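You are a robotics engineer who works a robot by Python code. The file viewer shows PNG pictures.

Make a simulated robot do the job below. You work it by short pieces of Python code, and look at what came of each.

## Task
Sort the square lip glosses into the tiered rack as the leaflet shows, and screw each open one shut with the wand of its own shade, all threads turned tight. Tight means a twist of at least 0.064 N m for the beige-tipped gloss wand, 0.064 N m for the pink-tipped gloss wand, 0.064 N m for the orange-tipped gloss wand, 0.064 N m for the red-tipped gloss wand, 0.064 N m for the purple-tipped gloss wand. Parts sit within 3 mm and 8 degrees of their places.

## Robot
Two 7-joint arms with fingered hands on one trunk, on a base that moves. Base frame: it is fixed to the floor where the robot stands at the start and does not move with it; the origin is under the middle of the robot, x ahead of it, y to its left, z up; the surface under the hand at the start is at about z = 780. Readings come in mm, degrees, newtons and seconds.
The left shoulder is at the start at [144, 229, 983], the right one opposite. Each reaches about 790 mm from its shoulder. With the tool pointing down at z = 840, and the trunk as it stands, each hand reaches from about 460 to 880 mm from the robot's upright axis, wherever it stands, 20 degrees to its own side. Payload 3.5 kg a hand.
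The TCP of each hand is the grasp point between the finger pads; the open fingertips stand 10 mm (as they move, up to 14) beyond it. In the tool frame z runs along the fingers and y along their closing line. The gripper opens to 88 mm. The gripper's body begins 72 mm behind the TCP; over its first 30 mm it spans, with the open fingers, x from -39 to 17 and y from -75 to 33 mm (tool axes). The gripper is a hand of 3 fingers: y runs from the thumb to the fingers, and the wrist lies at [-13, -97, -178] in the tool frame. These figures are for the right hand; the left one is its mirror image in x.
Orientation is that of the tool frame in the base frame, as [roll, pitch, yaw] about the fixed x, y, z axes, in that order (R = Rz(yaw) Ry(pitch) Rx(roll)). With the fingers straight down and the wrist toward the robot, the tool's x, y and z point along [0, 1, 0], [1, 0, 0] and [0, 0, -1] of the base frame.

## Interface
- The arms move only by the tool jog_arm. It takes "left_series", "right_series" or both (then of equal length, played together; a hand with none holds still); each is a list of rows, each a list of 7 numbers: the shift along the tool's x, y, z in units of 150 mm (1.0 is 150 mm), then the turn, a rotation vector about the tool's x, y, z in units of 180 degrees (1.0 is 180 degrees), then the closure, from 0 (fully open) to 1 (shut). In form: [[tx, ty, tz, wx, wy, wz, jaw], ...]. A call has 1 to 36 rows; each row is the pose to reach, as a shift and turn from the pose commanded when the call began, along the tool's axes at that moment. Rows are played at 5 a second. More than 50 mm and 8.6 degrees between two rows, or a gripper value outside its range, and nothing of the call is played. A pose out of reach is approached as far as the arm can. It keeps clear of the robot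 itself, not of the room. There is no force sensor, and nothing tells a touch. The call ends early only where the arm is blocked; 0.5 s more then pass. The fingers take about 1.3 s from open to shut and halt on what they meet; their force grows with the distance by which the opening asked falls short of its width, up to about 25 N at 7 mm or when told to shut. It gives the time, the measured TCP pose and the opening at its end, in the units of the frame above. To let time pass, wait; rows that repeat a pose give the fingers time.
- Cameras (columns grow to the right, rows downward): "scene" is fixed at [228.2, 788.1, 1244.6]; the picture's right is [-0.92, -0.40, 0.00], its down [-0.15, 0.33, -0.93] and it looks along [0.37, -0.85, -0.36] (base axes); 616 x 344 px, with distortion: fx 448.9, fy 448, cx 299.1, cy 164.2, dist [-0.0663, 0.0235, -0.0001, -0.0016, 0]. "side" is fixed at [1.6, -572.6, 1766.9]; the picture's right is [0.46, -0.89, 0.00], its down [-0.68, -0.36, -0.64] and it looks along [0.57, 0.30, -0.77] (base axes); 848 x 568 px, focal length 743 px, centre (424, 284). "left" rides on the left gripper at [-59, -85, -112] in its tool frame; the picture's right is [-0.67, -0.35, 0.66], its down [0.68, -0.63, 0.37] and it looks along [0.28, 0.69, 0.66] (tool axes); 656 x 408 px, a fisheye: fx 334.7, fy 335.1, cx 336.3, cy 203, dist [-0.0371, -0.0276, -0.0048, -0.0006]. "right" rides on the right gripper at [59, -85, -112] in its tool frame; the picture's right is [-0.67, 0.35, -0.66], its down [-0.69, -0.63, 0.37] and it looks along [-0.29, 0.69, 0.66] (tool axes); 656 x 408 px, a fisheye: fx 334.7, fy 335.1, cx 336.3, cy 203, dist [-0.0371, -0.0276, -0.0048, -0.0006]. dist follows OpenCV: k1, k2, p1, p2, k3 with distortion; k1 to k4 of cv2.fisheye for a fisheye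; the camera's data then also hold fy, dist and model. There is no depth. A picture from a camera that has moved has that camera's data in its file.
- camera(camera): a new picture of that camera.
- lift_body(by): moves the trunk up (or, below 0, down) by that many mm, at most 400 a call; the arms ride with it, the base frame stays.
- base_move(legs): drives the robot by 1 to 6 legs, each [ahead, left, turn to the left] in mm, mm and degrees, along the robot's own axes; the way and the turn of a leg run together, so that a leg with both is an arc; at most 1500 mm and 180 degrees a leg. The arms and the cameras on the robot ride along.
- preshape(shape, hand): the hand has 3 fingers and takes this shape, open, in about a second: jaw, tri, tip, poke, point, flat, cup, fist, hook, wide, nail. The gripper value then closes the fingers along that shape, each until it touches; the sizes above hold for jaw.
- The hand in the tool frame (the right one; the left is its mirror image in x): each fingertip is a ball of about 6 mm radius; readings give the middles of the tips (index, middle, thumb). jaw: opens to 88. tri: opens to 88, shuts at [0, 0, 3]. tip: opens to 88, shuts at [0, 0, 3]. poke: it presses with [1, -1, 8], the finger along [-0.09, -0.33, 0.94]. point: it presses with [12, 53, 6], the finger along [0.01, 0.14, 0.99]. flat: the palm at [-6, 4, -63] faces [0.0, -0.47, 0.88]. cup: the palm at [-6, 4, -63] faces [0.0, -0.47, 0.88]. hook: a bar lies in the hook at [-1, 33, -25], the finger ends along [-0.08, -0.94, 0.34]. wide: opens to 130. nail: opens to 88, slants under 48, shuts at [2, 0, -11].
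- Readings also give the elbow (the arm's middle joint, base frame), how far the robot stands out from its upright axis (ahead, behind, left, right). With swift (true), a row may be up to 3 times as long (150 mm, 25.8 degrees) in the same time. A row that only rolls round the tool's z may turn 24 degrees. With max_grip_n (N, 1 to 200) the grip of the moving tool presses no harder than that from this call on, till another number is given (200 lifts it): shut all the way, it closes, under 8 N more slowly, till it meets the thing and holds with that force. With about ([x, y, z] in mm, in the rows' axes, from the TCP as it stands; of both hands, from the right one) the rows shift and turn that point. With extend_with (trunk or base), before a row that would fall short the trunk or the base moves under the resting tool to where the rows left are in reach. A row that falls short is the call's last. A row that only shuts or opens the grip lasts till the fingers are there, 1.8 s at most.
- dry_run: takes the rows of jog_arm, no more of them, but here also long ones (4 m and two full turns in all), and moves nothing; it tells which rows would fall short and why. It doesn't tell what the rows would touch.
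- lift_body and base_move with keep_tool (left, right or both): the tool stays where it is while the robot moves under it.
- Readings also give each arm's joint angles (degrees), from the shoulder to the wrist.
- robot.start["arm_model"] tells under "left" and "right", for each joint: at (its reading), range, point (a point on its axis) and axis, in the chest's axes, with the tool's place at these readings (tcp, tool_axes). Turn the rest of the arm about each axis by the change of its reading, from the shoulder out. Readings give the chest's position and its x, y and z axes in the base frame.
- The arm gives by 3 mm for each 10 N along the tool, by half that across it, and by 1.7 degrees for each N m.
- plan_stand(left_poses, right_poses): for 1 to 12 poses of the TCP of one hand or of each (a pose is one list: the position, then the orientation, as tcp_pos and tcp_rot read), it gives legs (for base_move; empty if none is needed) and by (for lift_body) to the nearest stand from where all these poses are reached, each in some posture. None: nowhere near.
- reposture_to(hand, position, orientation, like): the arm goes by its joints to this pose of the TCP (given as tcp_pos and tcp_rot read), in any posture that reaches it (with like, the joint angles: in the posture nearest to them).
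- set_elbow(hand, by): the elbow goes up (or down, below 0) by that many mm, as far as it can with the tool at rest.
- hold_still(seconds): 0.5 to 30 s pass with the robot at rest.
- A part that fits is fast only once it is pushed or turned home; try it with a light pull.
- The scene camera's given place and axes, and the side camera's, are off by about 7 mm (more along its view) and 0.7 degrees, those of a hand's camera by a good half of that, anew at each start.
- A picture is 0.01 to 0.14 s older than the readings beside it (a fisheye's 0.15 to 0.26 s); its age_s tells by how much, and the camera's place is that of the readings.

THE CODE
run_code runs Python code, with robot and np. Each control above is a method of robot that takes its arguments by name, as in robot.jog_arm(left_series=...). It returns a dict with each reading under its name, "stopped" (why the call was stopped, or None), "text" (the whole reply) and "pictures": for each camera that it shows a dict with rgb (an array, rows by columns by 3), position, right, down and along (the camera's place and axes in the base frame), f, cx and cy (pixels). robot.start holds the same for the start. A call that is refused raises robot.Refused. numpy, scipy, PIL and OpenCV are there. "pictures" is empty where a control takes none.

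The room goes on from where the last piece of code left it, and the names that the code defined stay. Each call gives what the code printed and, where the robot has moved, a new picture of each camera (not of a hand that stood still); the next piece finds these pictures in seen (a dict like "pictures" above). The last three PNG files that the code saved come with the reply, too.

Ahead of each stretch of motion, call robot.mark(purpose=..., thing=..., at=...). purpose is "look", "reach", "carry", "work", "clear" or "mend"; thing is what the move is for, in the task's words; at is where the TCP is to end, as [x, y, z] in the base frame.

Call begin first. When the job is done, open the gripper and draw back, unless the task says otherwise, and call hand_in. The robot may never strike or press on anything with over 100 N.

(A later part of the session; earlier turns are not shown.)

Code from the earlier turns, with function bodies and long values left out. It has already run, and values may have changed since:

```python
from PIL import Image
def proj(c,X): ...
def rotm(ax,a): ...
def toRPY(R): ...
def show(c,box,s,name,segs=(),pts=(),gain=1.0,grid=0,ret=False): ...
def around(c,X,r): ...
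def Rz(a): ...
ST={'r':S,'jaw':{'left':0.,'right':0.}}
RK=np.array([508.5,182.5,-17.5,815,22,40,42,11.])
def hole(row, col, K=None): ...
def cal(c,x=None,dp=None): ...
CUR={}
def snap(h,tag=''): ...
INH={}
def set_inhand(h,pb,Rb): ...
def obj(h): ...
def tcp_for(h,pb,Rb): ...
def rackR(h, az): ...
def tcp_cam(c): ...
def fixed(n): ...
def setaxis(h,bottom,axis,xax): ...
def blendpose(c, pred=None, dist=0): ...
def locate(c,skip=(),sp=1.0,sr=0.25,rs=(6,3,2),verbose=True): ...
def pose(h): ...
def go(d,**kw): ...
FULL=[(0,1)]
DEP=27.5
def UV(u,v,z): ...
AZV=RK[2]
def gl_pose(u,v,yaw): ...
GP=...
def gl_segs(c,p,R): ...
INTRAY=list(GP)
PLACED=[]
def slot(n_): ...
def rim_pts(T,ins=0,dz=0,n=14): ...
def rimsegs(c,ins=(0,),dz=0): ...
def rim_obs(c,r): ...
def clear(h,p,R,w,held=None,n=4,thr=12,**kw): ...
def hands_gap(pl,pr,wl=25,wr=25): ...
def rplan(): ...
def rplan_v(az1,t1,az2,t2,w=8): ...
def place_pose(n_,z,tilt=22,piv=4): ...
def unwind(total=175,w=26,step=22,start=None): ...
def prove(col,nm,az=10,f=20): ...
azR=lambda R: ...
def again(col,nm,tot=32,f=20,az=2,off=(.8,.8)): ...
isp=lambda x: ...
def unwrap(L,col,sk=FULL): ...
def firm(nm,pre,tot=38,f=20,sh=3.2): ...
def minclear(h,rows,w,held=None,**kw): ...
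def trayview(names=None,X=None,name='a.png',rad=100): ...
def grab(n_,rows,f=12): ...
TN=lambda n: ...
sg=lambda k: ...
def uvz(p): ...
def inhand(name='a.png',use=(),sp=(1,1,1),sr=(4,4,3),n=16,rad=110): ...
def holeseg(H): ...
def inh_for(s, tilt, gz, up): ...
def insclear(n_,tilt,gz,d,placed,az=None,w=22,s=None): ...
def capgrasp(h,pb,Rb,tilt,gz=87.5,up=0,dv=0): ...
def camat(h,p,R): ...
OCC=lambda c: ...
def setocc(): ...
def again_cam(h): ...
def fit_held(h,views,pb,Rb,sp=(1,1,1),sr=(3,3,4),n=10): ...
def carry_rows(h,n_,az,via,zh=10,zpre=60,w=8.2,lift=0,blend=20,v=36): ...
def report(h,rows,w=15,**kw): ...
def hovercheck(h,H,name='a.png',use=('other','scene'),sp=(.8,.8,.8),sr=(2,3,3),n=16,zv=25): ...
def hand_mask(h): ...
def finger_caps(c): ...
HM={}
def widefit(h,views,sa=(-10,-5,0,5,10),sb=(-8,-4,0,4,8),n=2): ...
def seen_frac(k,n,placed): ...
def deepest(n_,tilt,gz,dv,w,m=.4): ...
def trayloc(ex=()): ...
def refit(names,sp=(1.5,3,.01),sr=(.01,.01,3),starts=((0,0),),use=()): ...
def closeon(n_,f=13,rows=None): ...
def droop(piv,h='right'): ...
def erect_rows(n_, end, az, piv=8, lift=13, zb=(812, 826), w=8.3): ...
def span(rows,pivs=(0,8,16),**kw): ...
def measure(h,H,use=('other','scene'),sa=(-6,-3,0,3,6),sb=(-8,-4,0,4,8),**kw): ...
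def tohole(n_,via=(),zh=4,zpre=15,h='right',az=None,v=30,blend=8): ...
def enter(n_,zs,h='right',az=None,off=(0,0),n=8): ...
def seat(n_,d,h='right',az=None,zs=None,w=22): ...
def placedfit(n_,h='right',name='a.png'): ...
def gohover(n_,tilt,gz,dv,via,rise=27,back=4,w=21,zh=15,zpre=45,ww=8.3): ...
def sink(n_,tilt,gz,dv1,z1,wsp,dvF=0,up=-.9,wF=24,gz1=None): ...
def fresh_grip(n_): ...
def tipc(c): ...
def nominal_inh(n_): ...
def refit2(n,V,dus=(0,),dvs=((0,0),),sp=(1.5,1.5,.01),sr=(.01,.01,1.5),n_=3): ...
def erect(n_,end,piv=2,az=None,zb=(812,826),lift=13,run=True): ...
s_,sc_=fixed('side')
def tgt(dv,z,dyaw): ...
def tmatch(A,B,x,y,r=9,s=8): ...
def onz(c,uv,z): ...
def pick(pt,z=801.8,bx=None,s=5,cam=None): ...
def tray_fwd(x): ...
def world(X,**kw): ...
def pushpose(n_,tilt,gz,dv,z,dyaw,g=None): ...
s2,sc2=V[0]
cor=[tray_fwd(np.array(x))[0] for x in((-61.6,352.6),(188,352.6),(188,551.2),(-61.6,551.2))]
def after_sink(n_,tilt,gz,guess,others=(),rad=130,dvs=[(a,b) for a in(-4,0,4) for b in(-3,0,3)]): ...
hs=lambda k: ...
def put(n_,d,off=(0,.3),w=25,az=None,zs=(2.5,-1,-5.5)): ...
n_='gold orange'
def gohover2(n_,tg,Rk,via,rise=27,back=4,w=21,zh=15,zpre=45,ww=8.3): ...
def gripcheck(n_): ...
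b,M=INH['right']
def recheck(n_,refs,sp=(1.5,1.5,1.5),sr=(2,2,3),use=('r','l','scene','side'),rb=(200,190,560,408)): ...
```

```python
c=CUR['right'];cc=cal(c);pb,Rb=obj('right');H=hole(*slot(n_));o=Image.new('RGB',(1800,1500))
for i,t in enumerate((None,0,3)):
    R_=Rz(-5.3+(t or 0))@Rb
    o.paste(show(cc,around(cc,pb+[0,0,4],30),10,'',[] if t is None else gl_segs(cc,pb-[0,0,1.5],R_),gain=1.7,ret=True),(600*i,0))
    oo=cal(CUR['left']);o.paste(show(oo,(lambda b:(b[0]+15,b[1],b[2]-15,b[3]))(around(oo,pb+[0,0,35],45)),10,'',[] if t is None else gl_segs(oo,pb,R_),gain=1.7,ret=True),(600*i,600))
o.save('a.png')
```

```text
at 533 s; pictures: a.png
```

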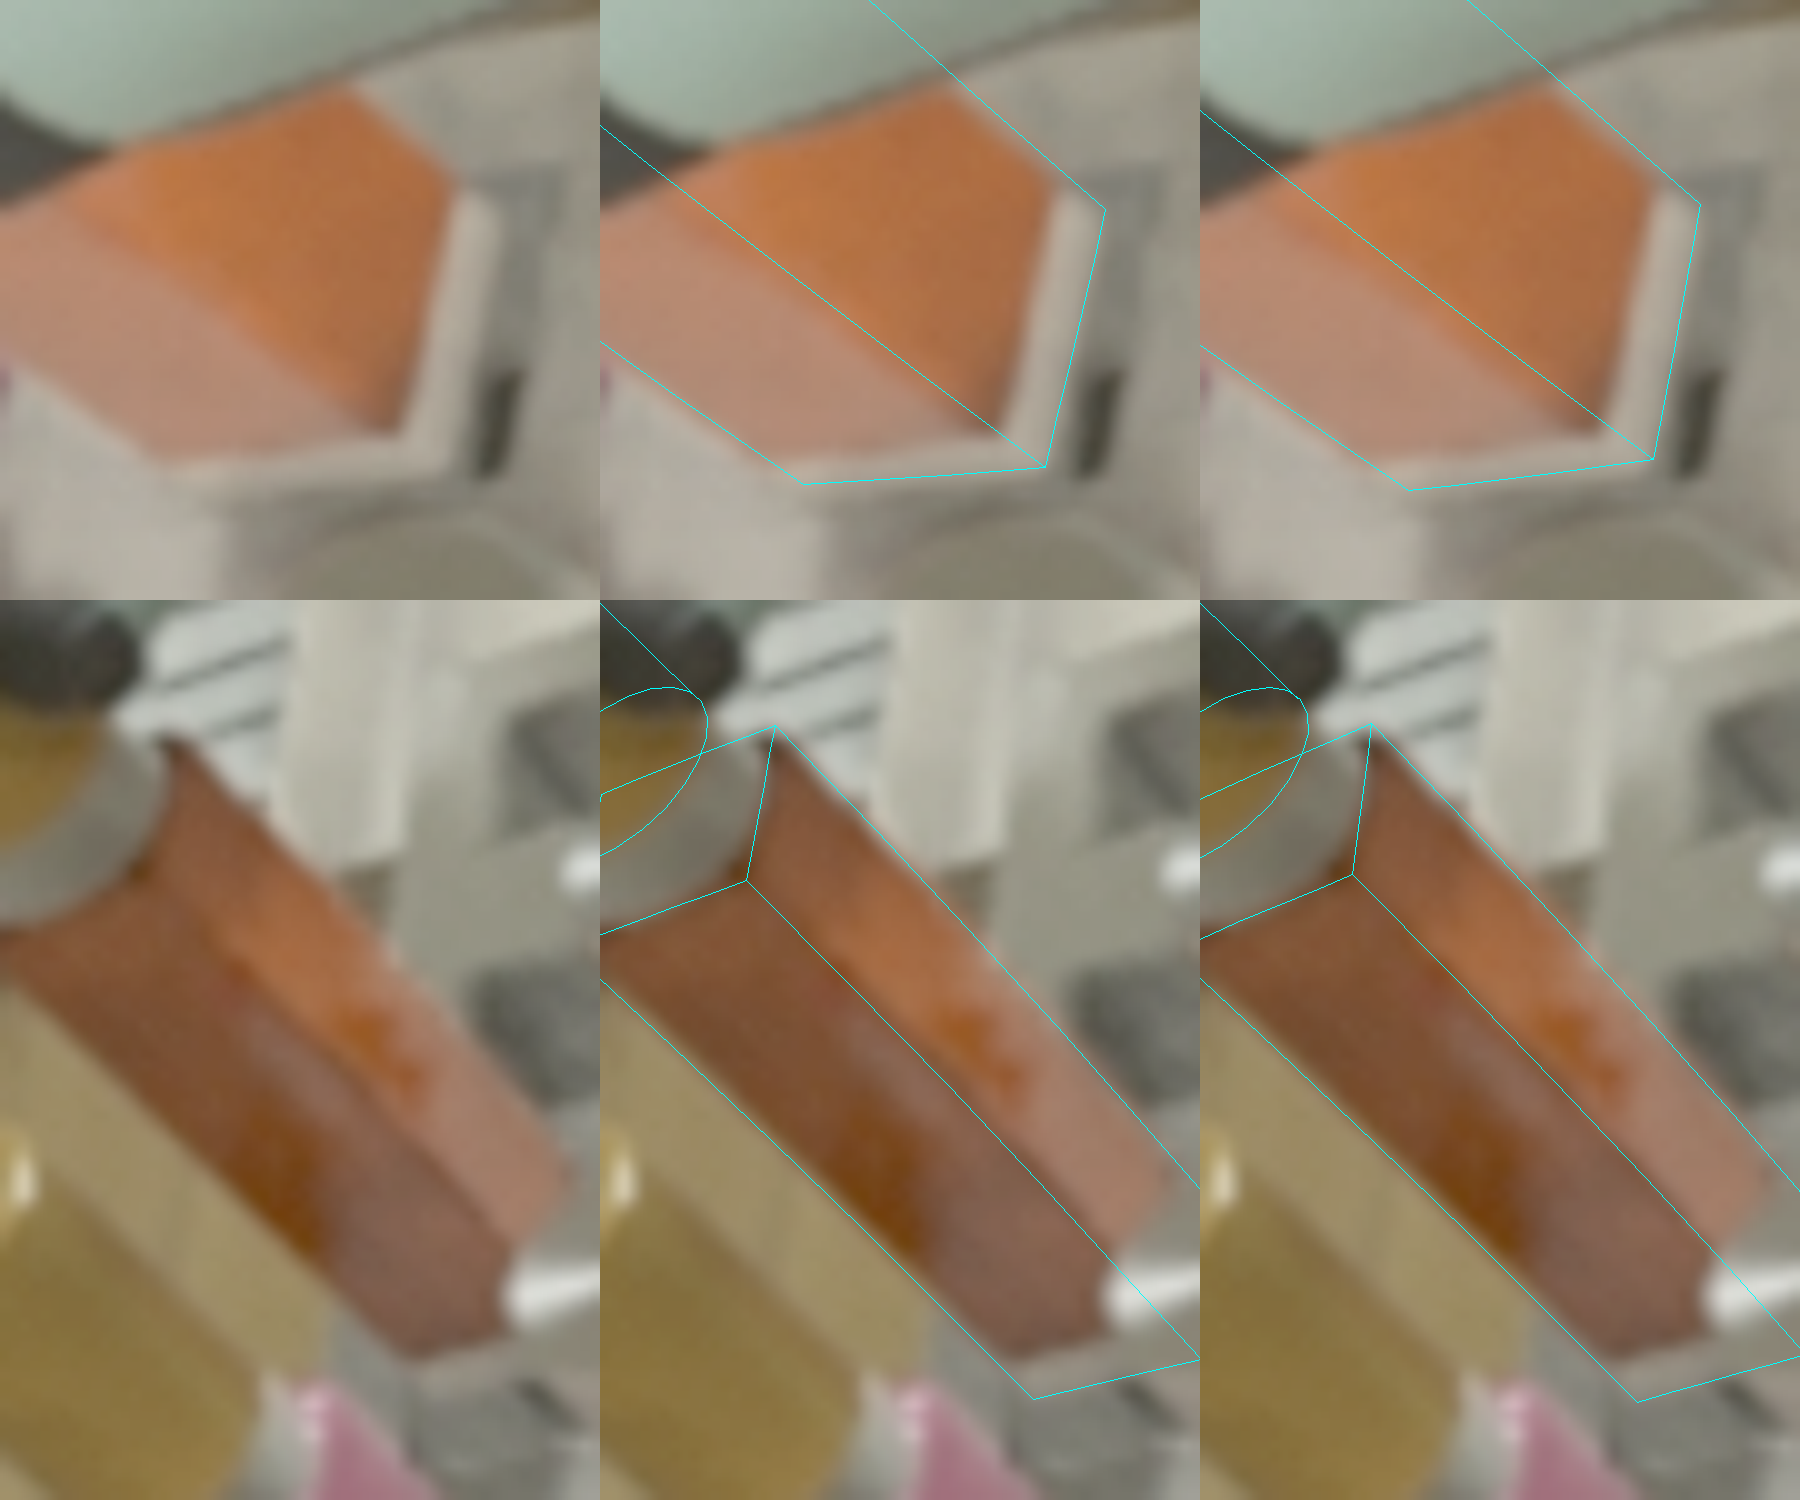

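```python
pb,Rb=obj('right');Rb=Rz(-3.8)@Rb
ax_=Rz(RK[2]).T@Rb[:,2];Q=rotm(Rz(RK[2])[:,0],np.arcsin(ax_[1]))   # leave the small lean to the left in: it lifts the palm
set_inhand('right',pb,Q@Rb);print(np.degrees(Rz(RK[2]).T@obj('right')[1][:,2])[:2])
Rr=rackR('right',AZV);cl={d:clear('right',*tcp_for('right',H-[0,0,d],Rr),24,n=2,thr=99) for d in(12,15,18,21)};print(cl)
d=max([k for k in cl if cl[k][0][0]>3]+[12]);print(d)
b0=INH['right'][0].copy();enter(n_,[4,2,-1,-5.5],off=(0,-.1))
```

```text
in hand [-81.66   3.04   2.98] axis [99.87 -3.12 -3.96] xaxis [ -3.93   1.1  -99.92]
[1.33 0.  ]
{12: [(3.4, 'palm', 'in14'), (11.4, 'thumb', 'in13')], 15: [(1.7, 'palm', 'in14'), (8.5, 'thumb', 'in13')], 18: [(0.6, 'palm', 'in14'), (5.6, 'thumb', 'in13')], 21: [(0.2, 'palm', 'in14'), (2.7, 'thumb', 'in13')]}
12
right [548.06 171.33 934.71] [-143.57  -86.98   35.35] read-cmd [ 0.87 -0.4  -0.04] w 12.1 rows 4 
   q [20.2, 2.5, -20.9, 92.4, 36.1, -21.1, 72.8] elb [145.2, -94.8, 893.8] t 534.4
[[5.0, 10.2, 4.1], [-8.8, 11.0, 3.5], [1.3, -12.7, 1.7]]
locate n 7 in 6 rms px 0.12 shift from first guess [ 0.38 -0.41 -0.08 -0.09 -0.05 -0.07]
locate n 5 in 5 rms px 0.21 shift from first guess [-0.16  0.01 -0.05  0.    0.04 -0.03]
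fit n 136/198 in 103 x [-1.84  0.03 -0.2  -0.07 -0.63 -1.68] sd [0.19 0.16 0.23 0.21 0.27 1.04] costs [np.float64(115.2), np.float64(116.0), np.float64(116.1), np.float64(117.0)]
in hand [-81.79   2.85   3.92] axis [99.91 -2.99 -2.86] xaxis [ -2.91  -1.86 -99.94]
pitch 1.6 tips (along, past the axis, side): [[86.5, 2.7, 9.9], [72.7, 1.7, 10.3], [83.5, 0.2, -13.1]]
in rack axes (back,left,up): offset [ 0.92 -0.02 -5.79] lean [0.02 0.87] turn -1.8
at 534 s; pictures: scene, right, side, a.png
```

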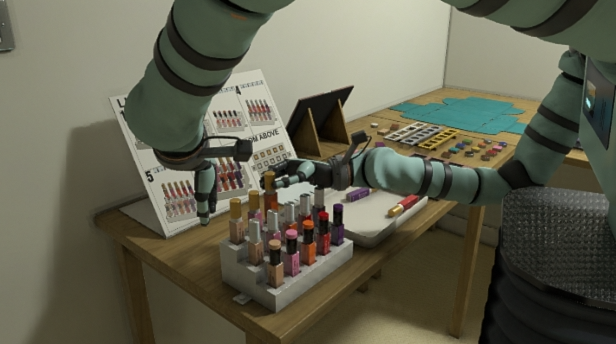

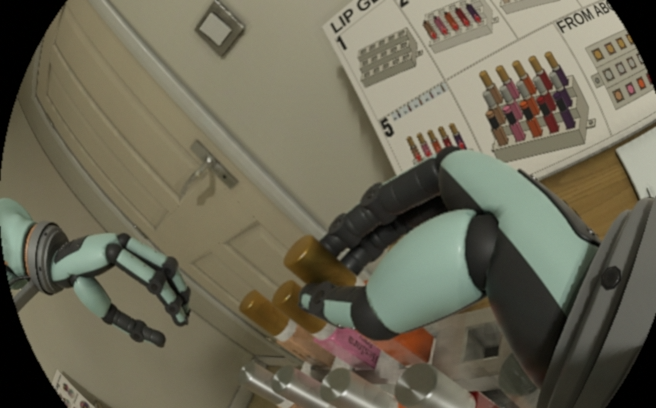

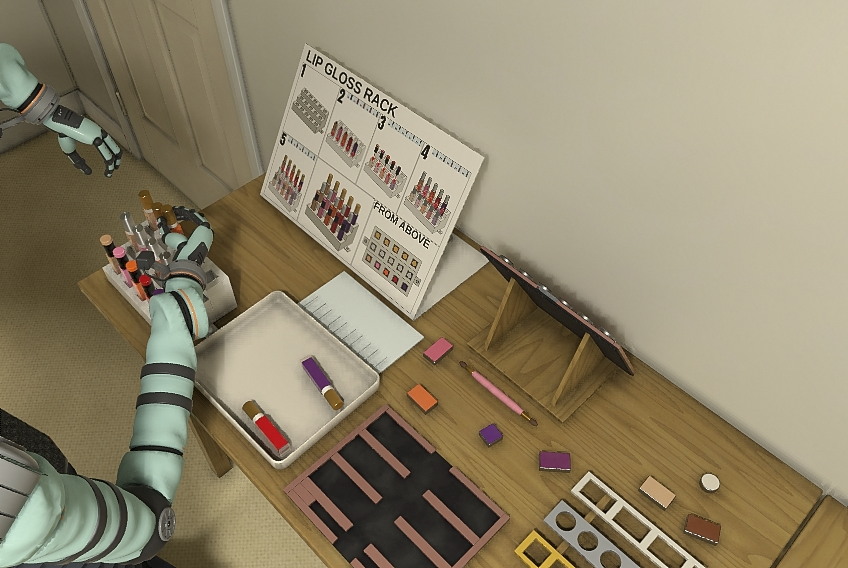

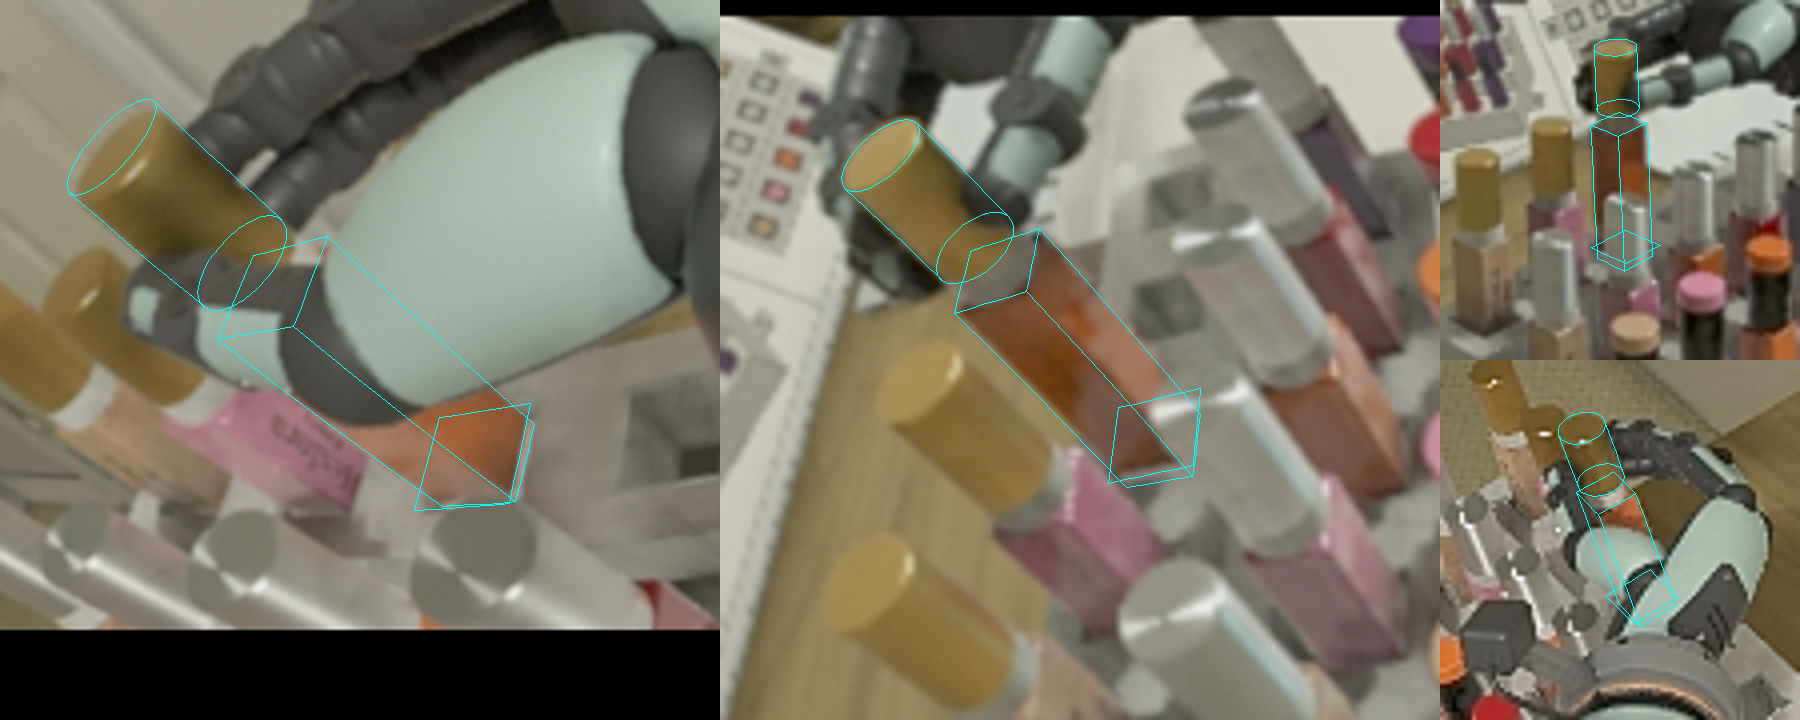

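```python
p,R=pose('right');print([(d,clear('right',p-[0,0,d-5.8],R,24,n=1,thr=99)[0]) for d in(10,12,14,16,18)])
pb,Rb=obj('right');set_inhand('right',H+[0,0,(pb-H)[2]],Rz(RK[2]+90*round((toRPY(Rb)[2]-RK[2])/90)))
seat(n_,15,w=25,zs=[-11,-15])
```

```text
[(10, (5.7, 'palm', 'in14')), (12, (4.4, 'palm', 'in14')), (14, (3.3, 'palm', 'in14')), (16, (2.4, 'palm', 'in14')), (18, (1.7, 'palm', 'in14'))]
in hand [-81.82   1.92   3.92] axis [99.86 -3.01 -4.37] xaxis [ -4.33   1.3  -99.9 ]
[-11 -15] [(2.8, 'palm', 'in14'), (9.1, 'thumb', 'in13')]
right [548.35 170.69 925.42] [-145.23  -86.9    36.98] read-cmd [-0.73  0.03  0.12] w 12.1 rows 2 
   q [20.2, 3.4, -21.9, 90.9, 36.5, -18.8, 71.9] elb [145.2, -99.1, 895.1] t 535.0
[[5.0, 10.2, 4.1], [-8.8, 11.0, 3.5], [1.3, -12.7, 1.7]]
right [548.16 170.86 925.3 ] [-145.14  -86.86   36.91] read-cmd [-0.56  0.52 -0.35] w 24.8 rows 1 
   q [20.3, 3.4, -21.9, 90.8, 36.5, -18.7, 71.8] elb [142.3, -100.5, 895.5] t 536.2
few edges 4
few edges 4
placed: costs [82, 85, 91] foot [  0.48   0.45 -27.81] lean [0.64 0.02] turn 1.5
at 537 s; pictures: scene, right, side, a.png
```

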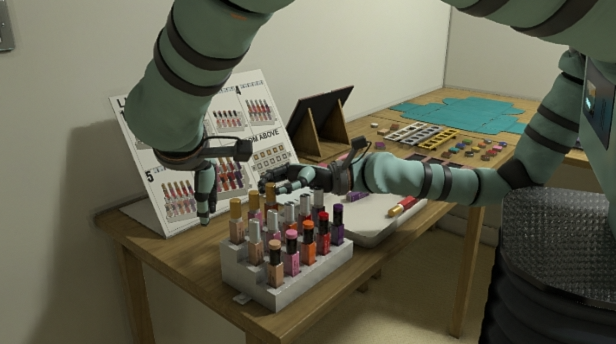

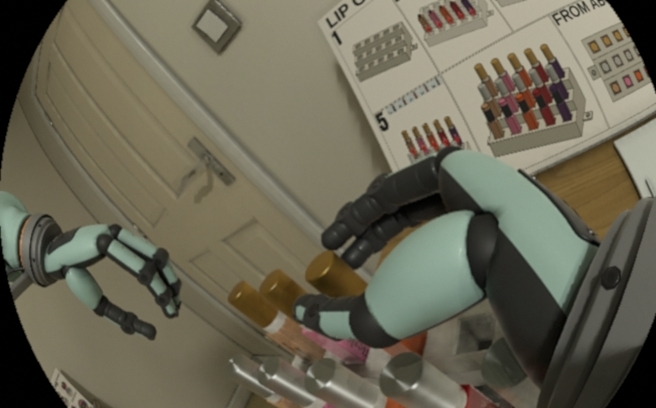

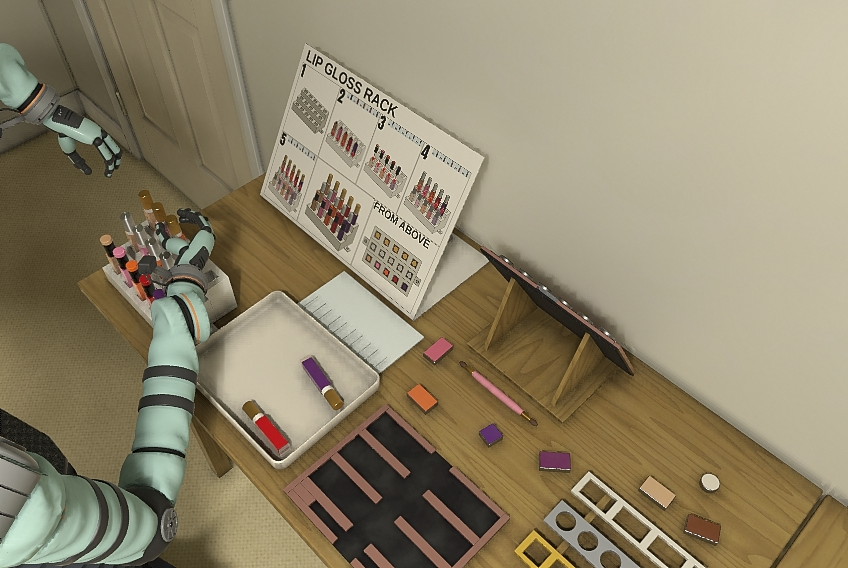

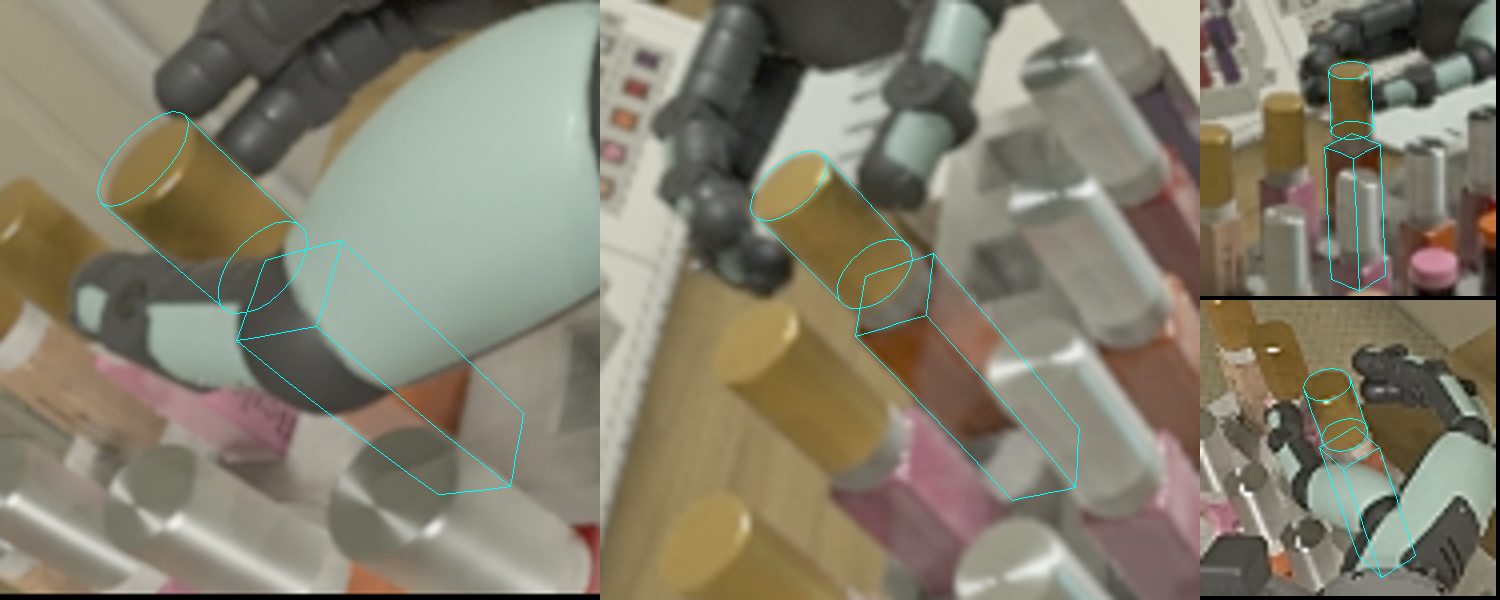

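```python
s3,sc3=fixed('side')
for nm,X,z in (('back-left',UV(186,551,806),806),('back-right',UV(-59,555,806),806),('front-right',UV(-62,361,806),806)):
    x,y=proj(sc_,X)[0].round().astype(int);d,q=tmatch(s2,s3,x,y,s=4);print(nm,d,q,uvz(onz(sc_,np.array([x,y])+d,z)-onz(sc_,np.array([x,y]),z)))
for k in INTRAY: refit2(k,[(s3,sc3)],dvs=((0,0),(2,2),(-2,-2)),n_=4);print(GP[k])
show(sc3,around(sc3,UV(60,430,800),100),8,'a.png',[s for n in INTRAY for s in gl_segs(sc3,*gl_pose(*GP[n]))]+[[UV(*cor[i],806),UV(*cor[(i+1)%4],806)] for i in range(4)],gain=1.3)
n_='gold red'
print([(dv,deepest(n_,8,87,dv,21)) for dv in(0,1,2,3)])
for dv,z in((0,-.9),(2,-.9),(4,-.9)):
    p,R=pushpose(n_,8,87,dv,z,dv*.9);print(dv,z,uvz(p),clear('right',p,R,21.4,ex=[n_],n=4,thr=12))
print([(t,[insclear(n_,t,87,d,PLACED,w=24) for d in(18,22,25)]) for t in(5,8)])
```

```text
back-left [-0.25 -0.25] 0.98 [0.7 0.  0. ]
back-right [-0.25  0.  ] 0.97 [ 0.3 -0.3  0. ]
front-right [-0.25 -0.25] 0.98 [ 0.5 -0.   0. ]
gold purple cost [11, 11, 30] moved: bottom [ 0.7 -0.2] cap [ 0.6 -0.1]
[ 54.17 501.1  189.15]
gold red cost [12, 13, 14] moved: bottom [ 0.6 -0.1] cap [ 0.6 -0. ]
[-49.3  382.42   3.29]
[(0, (np.float64(0.0), 'thumb', 'wall')), (1, (np.float64(5.0), 'thumb tip', 'gold red')), (2, (np.float64(7.0), 'thumb tip', 'gold red')), (3, (np.float64(9.0), 'thumb tip', 'gold red'))]
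0 -0.9 [ 40.1 388.3 794.8] [(-0.1, 'thumb', 'wall')]
2 -0.9 [ 39.9 390.3 794.8] [(2.0, 'thumb', 'wall')]
4 -0.9 [ 39.8 392.4 794.8] [(4.1, 'thumb', 'wall')]
[(5, [(15.0, 'thumb', 'in14'), (11.2, 'thumb', 'in14'), (8.3, 'thumb', 'in14')]), (8, [(16.5, 'thumb', 'in14'), (12.7, 'thumb', 'in14'), (9.9, 'thumb', 'in14')])]
at 537 s; pictures: a.png
```

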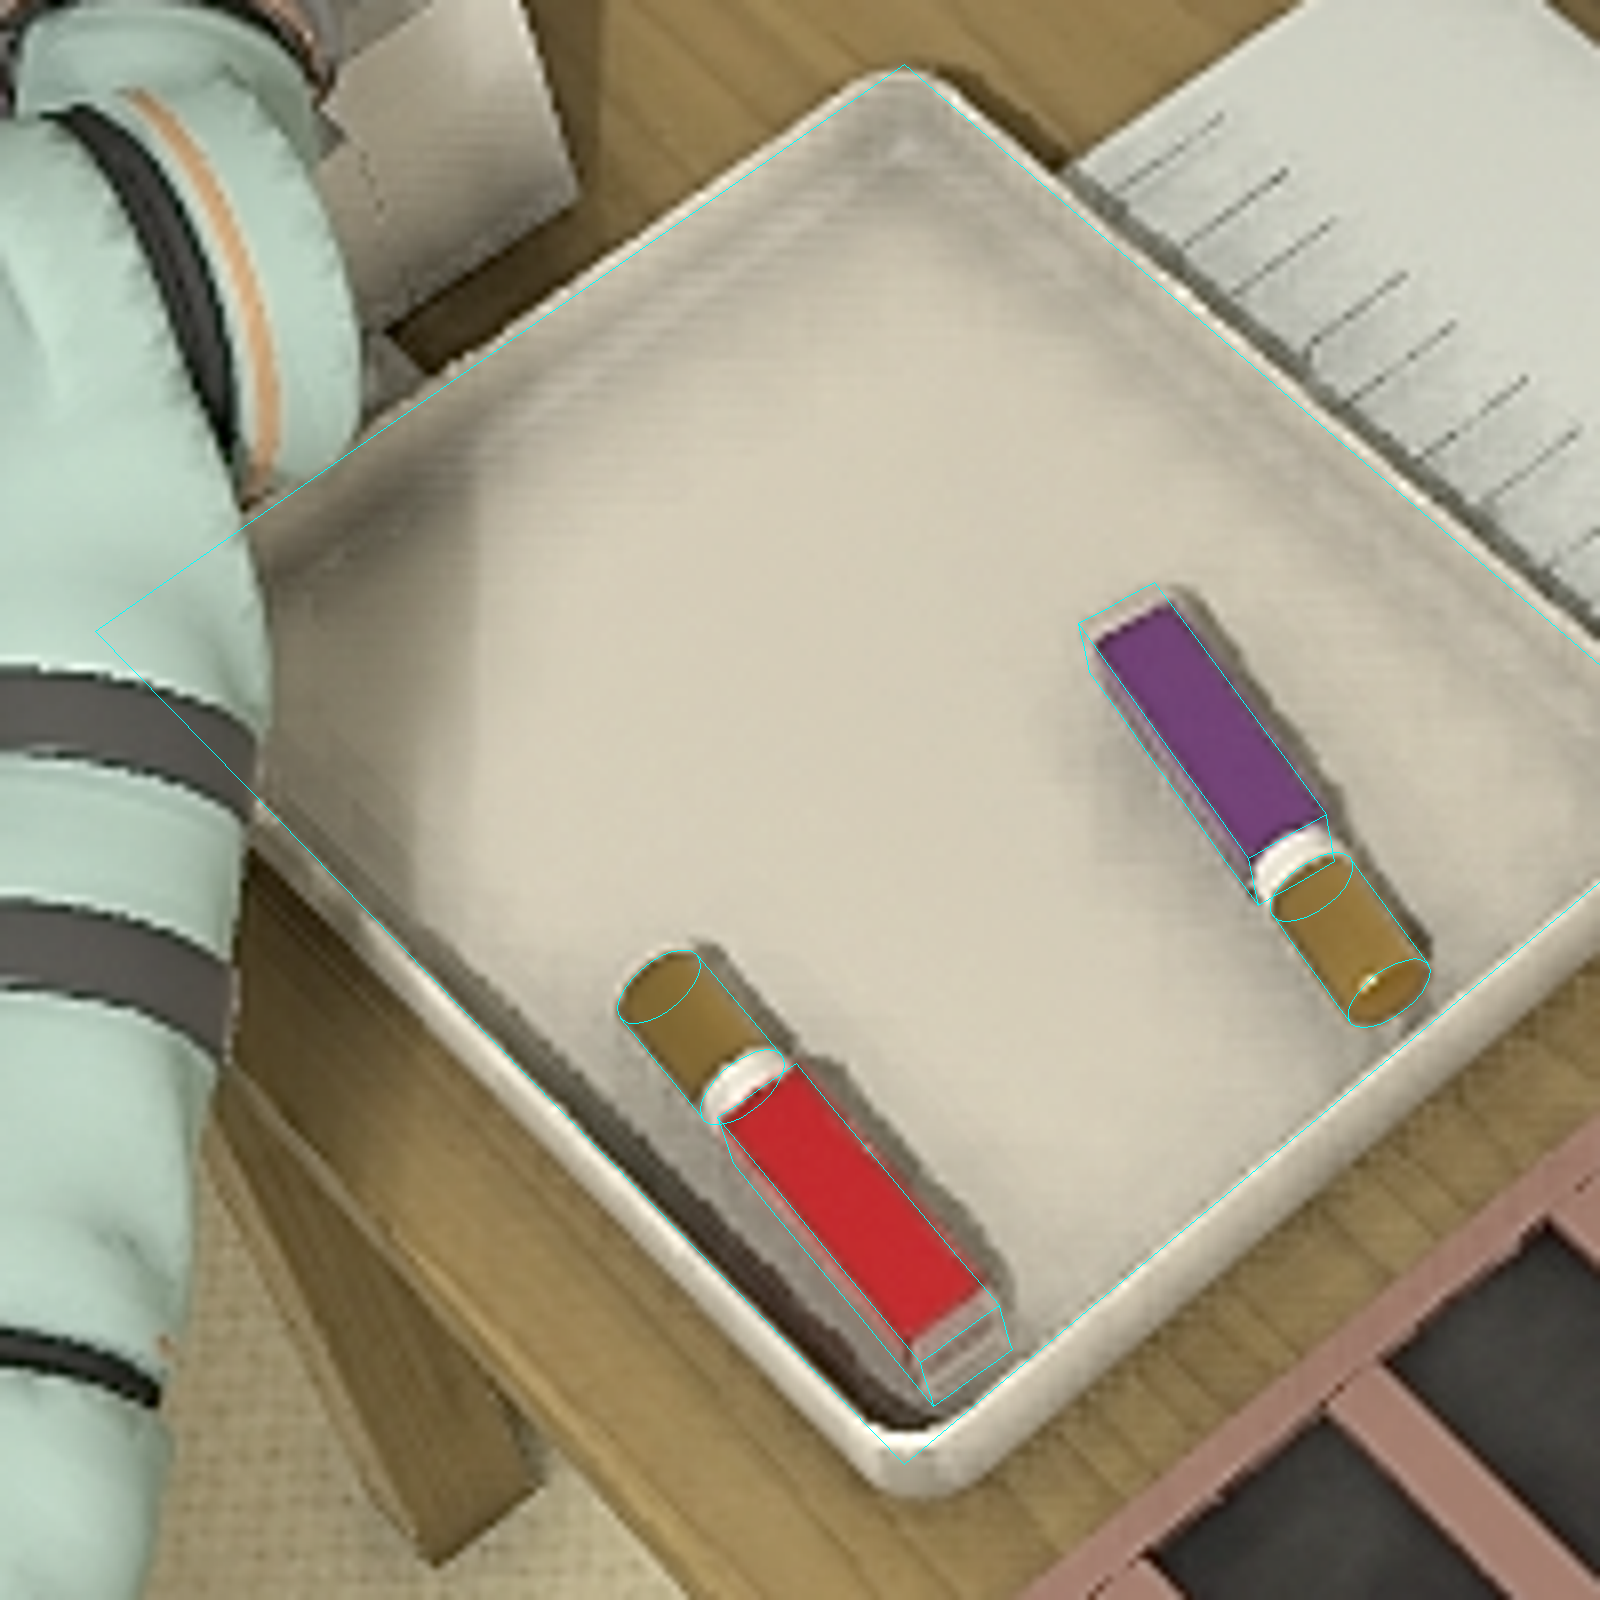

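```python
gohover2(n_,*pushpose(n_,6,87,1.2,0,0),[((200,450,950),.25),((80,405,890),.75)],rise=22,back=14,w=21,zh=16,zpre=46)
```

```text
([2.7, 4.9, 26.9, 32.9, 42.2, 56.1, 72.2, 89.6, 99, 93.3, 79.2, 61.6, 43.5, 25.5, 11.2, 7.8], (2.7, 'thumb tip', 'in22')) 127
right [383.12 -80.07 809.92] [179.76   5.8   69.09] read-cmd [-0.21 -0.53 -2.08] w 19.7 rows 16 
   q [12.0, 32.3, -33.8, 125.9, 36.0, -121.6, 102.4] elb [103.3, -246.9, 922.7] t 540.2
[[5.1, 16.5, 4.1], [-8.0, 17.3, 1.9], [-0.5, -17.7, 3.5]]
locate_by n 52 in 48 shift [ 0.88  0.5   0.    0.09 -0.03 -0.  ]
[ 0.4  0.7 14. ]
at 540 s; pictures: scene, right, side, a.png
```

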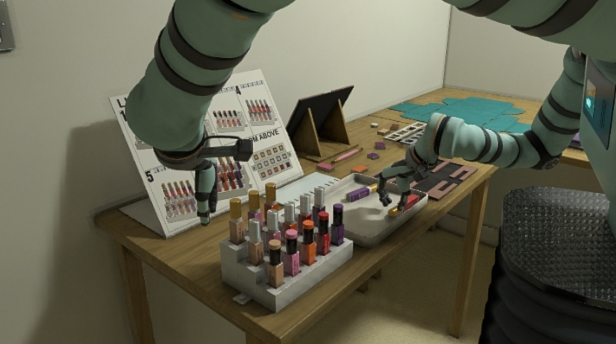

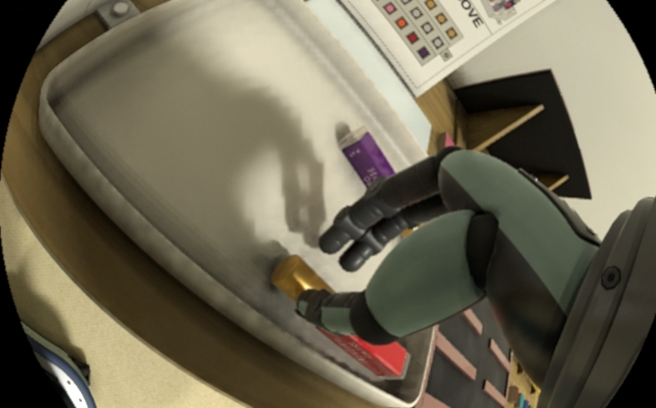

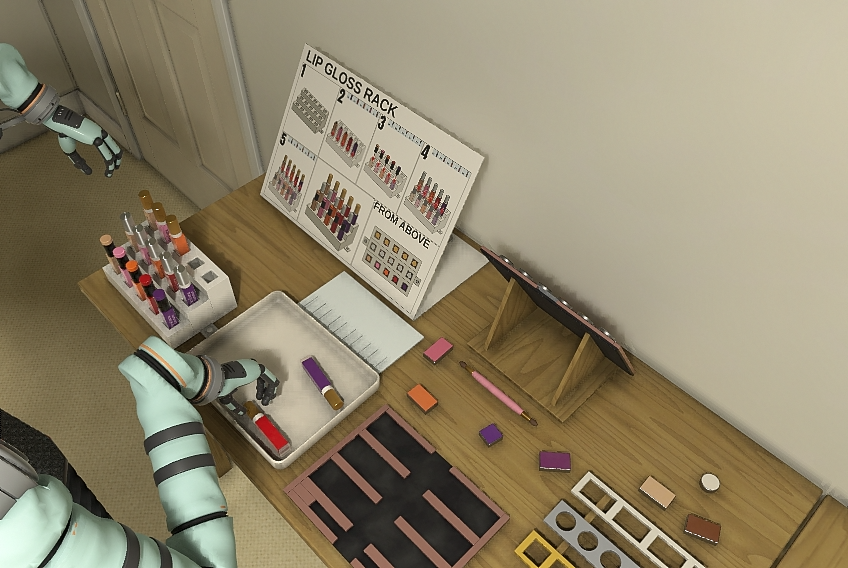

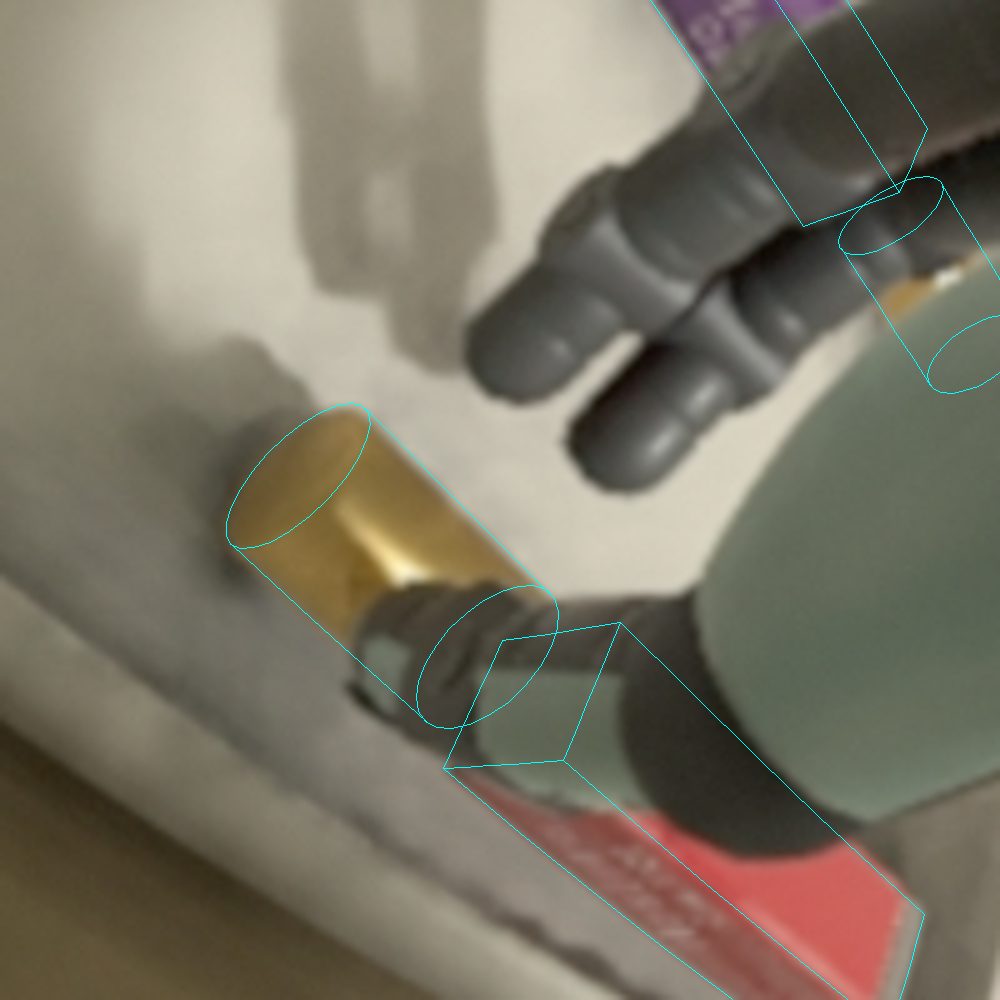

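```python
j=ST['jaw']['right']
rows=[(*pushpose(n_,6,87,dv,z,dy),j) for dv,z,dy in((1.3,10,0),(1.8,6.3,0),(5,5.6,1.5),(7.5,5.4,3.5),(4.6,4.4,4),(4.3,1.8,4),(4.3,-.9,4))]
robot.mark(purpose='reach',thing=TN(n_),at=list(rows[-1][0]))
r=go({'right':rows},tag='sink '+n_);print(r['right_fingertips'])
after_sink(n_,6,87,[0,-1.8,4])
```

```text
right [386.12 -80.94 795.31] [-179.87    6.11   65.33] read-cmd [-0.68 -0.41  1.08] w 19.7 rows 7 
   q [11.7, 30.0, -33.7, 122.6, 34.1, -122.0, 104.3] elb [100.6, -236.8, 915.4] t 542.0
[[5.1, 16.5, 4.1], [-8.0, 17.3, 1.9], [-0.5, -17.7, 3.5]]
gold red cost [69, 69, 69] moved: bottom [-0.1 -0.6] cap [-0.2  0.6]
[-49.36 379.98   8.1 ] [ 0.4 -0.8 -0.5] [-179.87    6.11   65.33] [180.     6.    64.32]
at 542 s; pictures: scene, right, side, a.png
```

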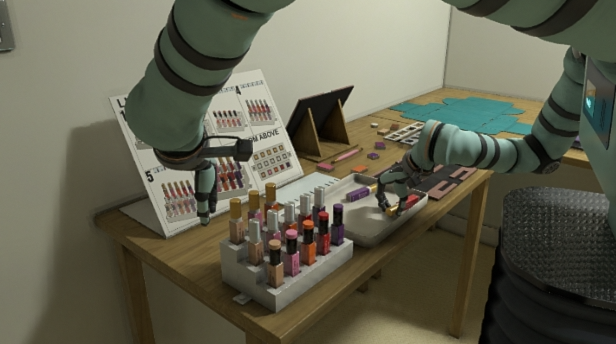

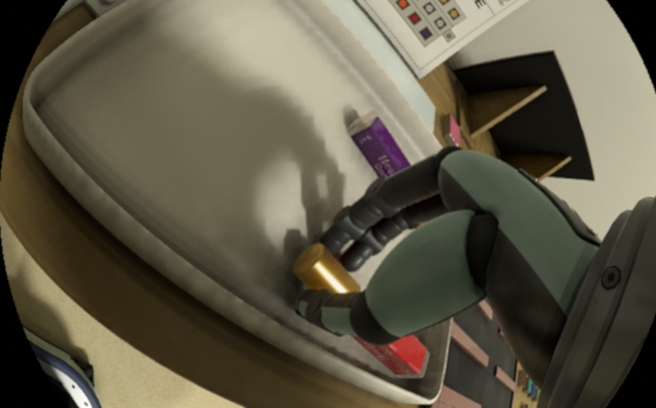

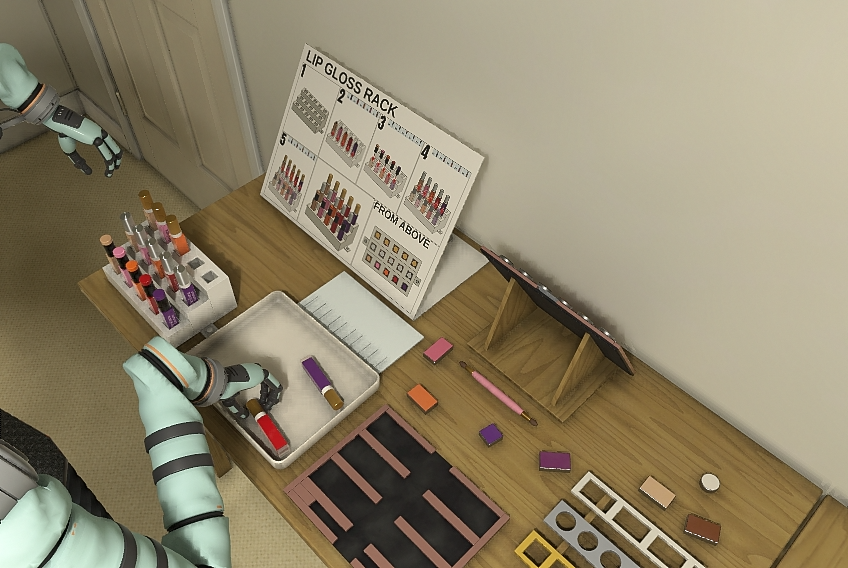

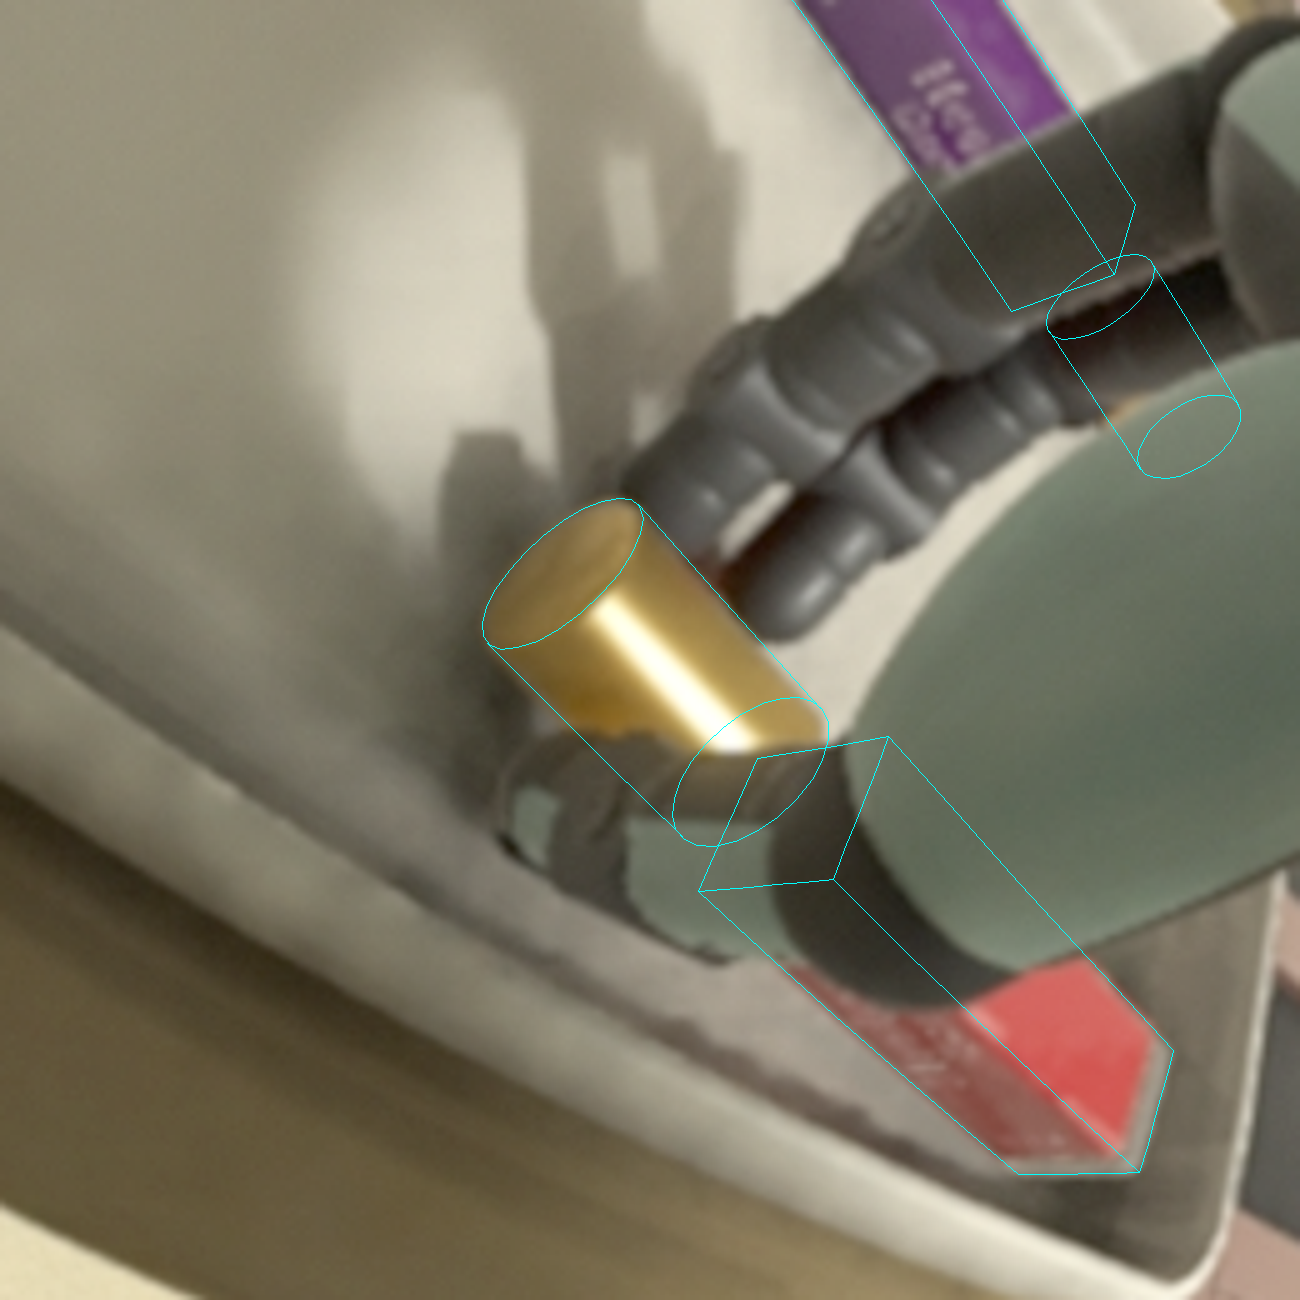

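```python
p,R=pose('right');r=go({'right':[(p-[0,0,.4],R,1.)]},max_grip_n=13,tag='grip '+n_);print(r['right_fingertips'])
gripcheck(n_);print(INH['right'])
```

```text
right [386.03 -81.13 795.21] [-179.75    6.16   65.42] read-cmd [-0.27 -0.57  0.92] w 12.2 rows 1 
   q [11.8, 30.1, -33.7, 122.5, 34.1, -121.8, 104.3] elb [103.8, -234.0, 915.8] t 542.9
[[5.1, 11.2, 4.1], [-9.9, 12.1, 3.2], [0.8, -13.6, 2.5]]
gold red cost [72, 73, 89] moved: bottom [0.4 2.5] cap [ 0.8 -0.6]
fit n 89/132 in 71 x [-0.21  0.12 -0.11  0.07  0.11 -0.63] sd [0.23 0.22 0.23 0.26 0.33 0.73] costs [np.float64(64.9), np.float64(64.9), np.float64(65.0), np.float64(68.3)]
in hand [-88.11   1.11  11.85] axis [ 99.38  -1.86 -10.92] xaxis [-10.95  -1.54 -99.39]
pitch 6.3 tips (along, past the axis, side): [[93.3, 2.5, 11.8], [78.5, -0.0, 12.5], [89.7, 0.4, -13.0]]
(array([-88.11,   1.11,  11.85]), array([[-0.11,  0.02,  0.99],
       [-0.02,  1.  , -0.02],
       [-0.99, -0.02, -0.11]]))
at 543 s; pictures: scene, right, side, a.png
```

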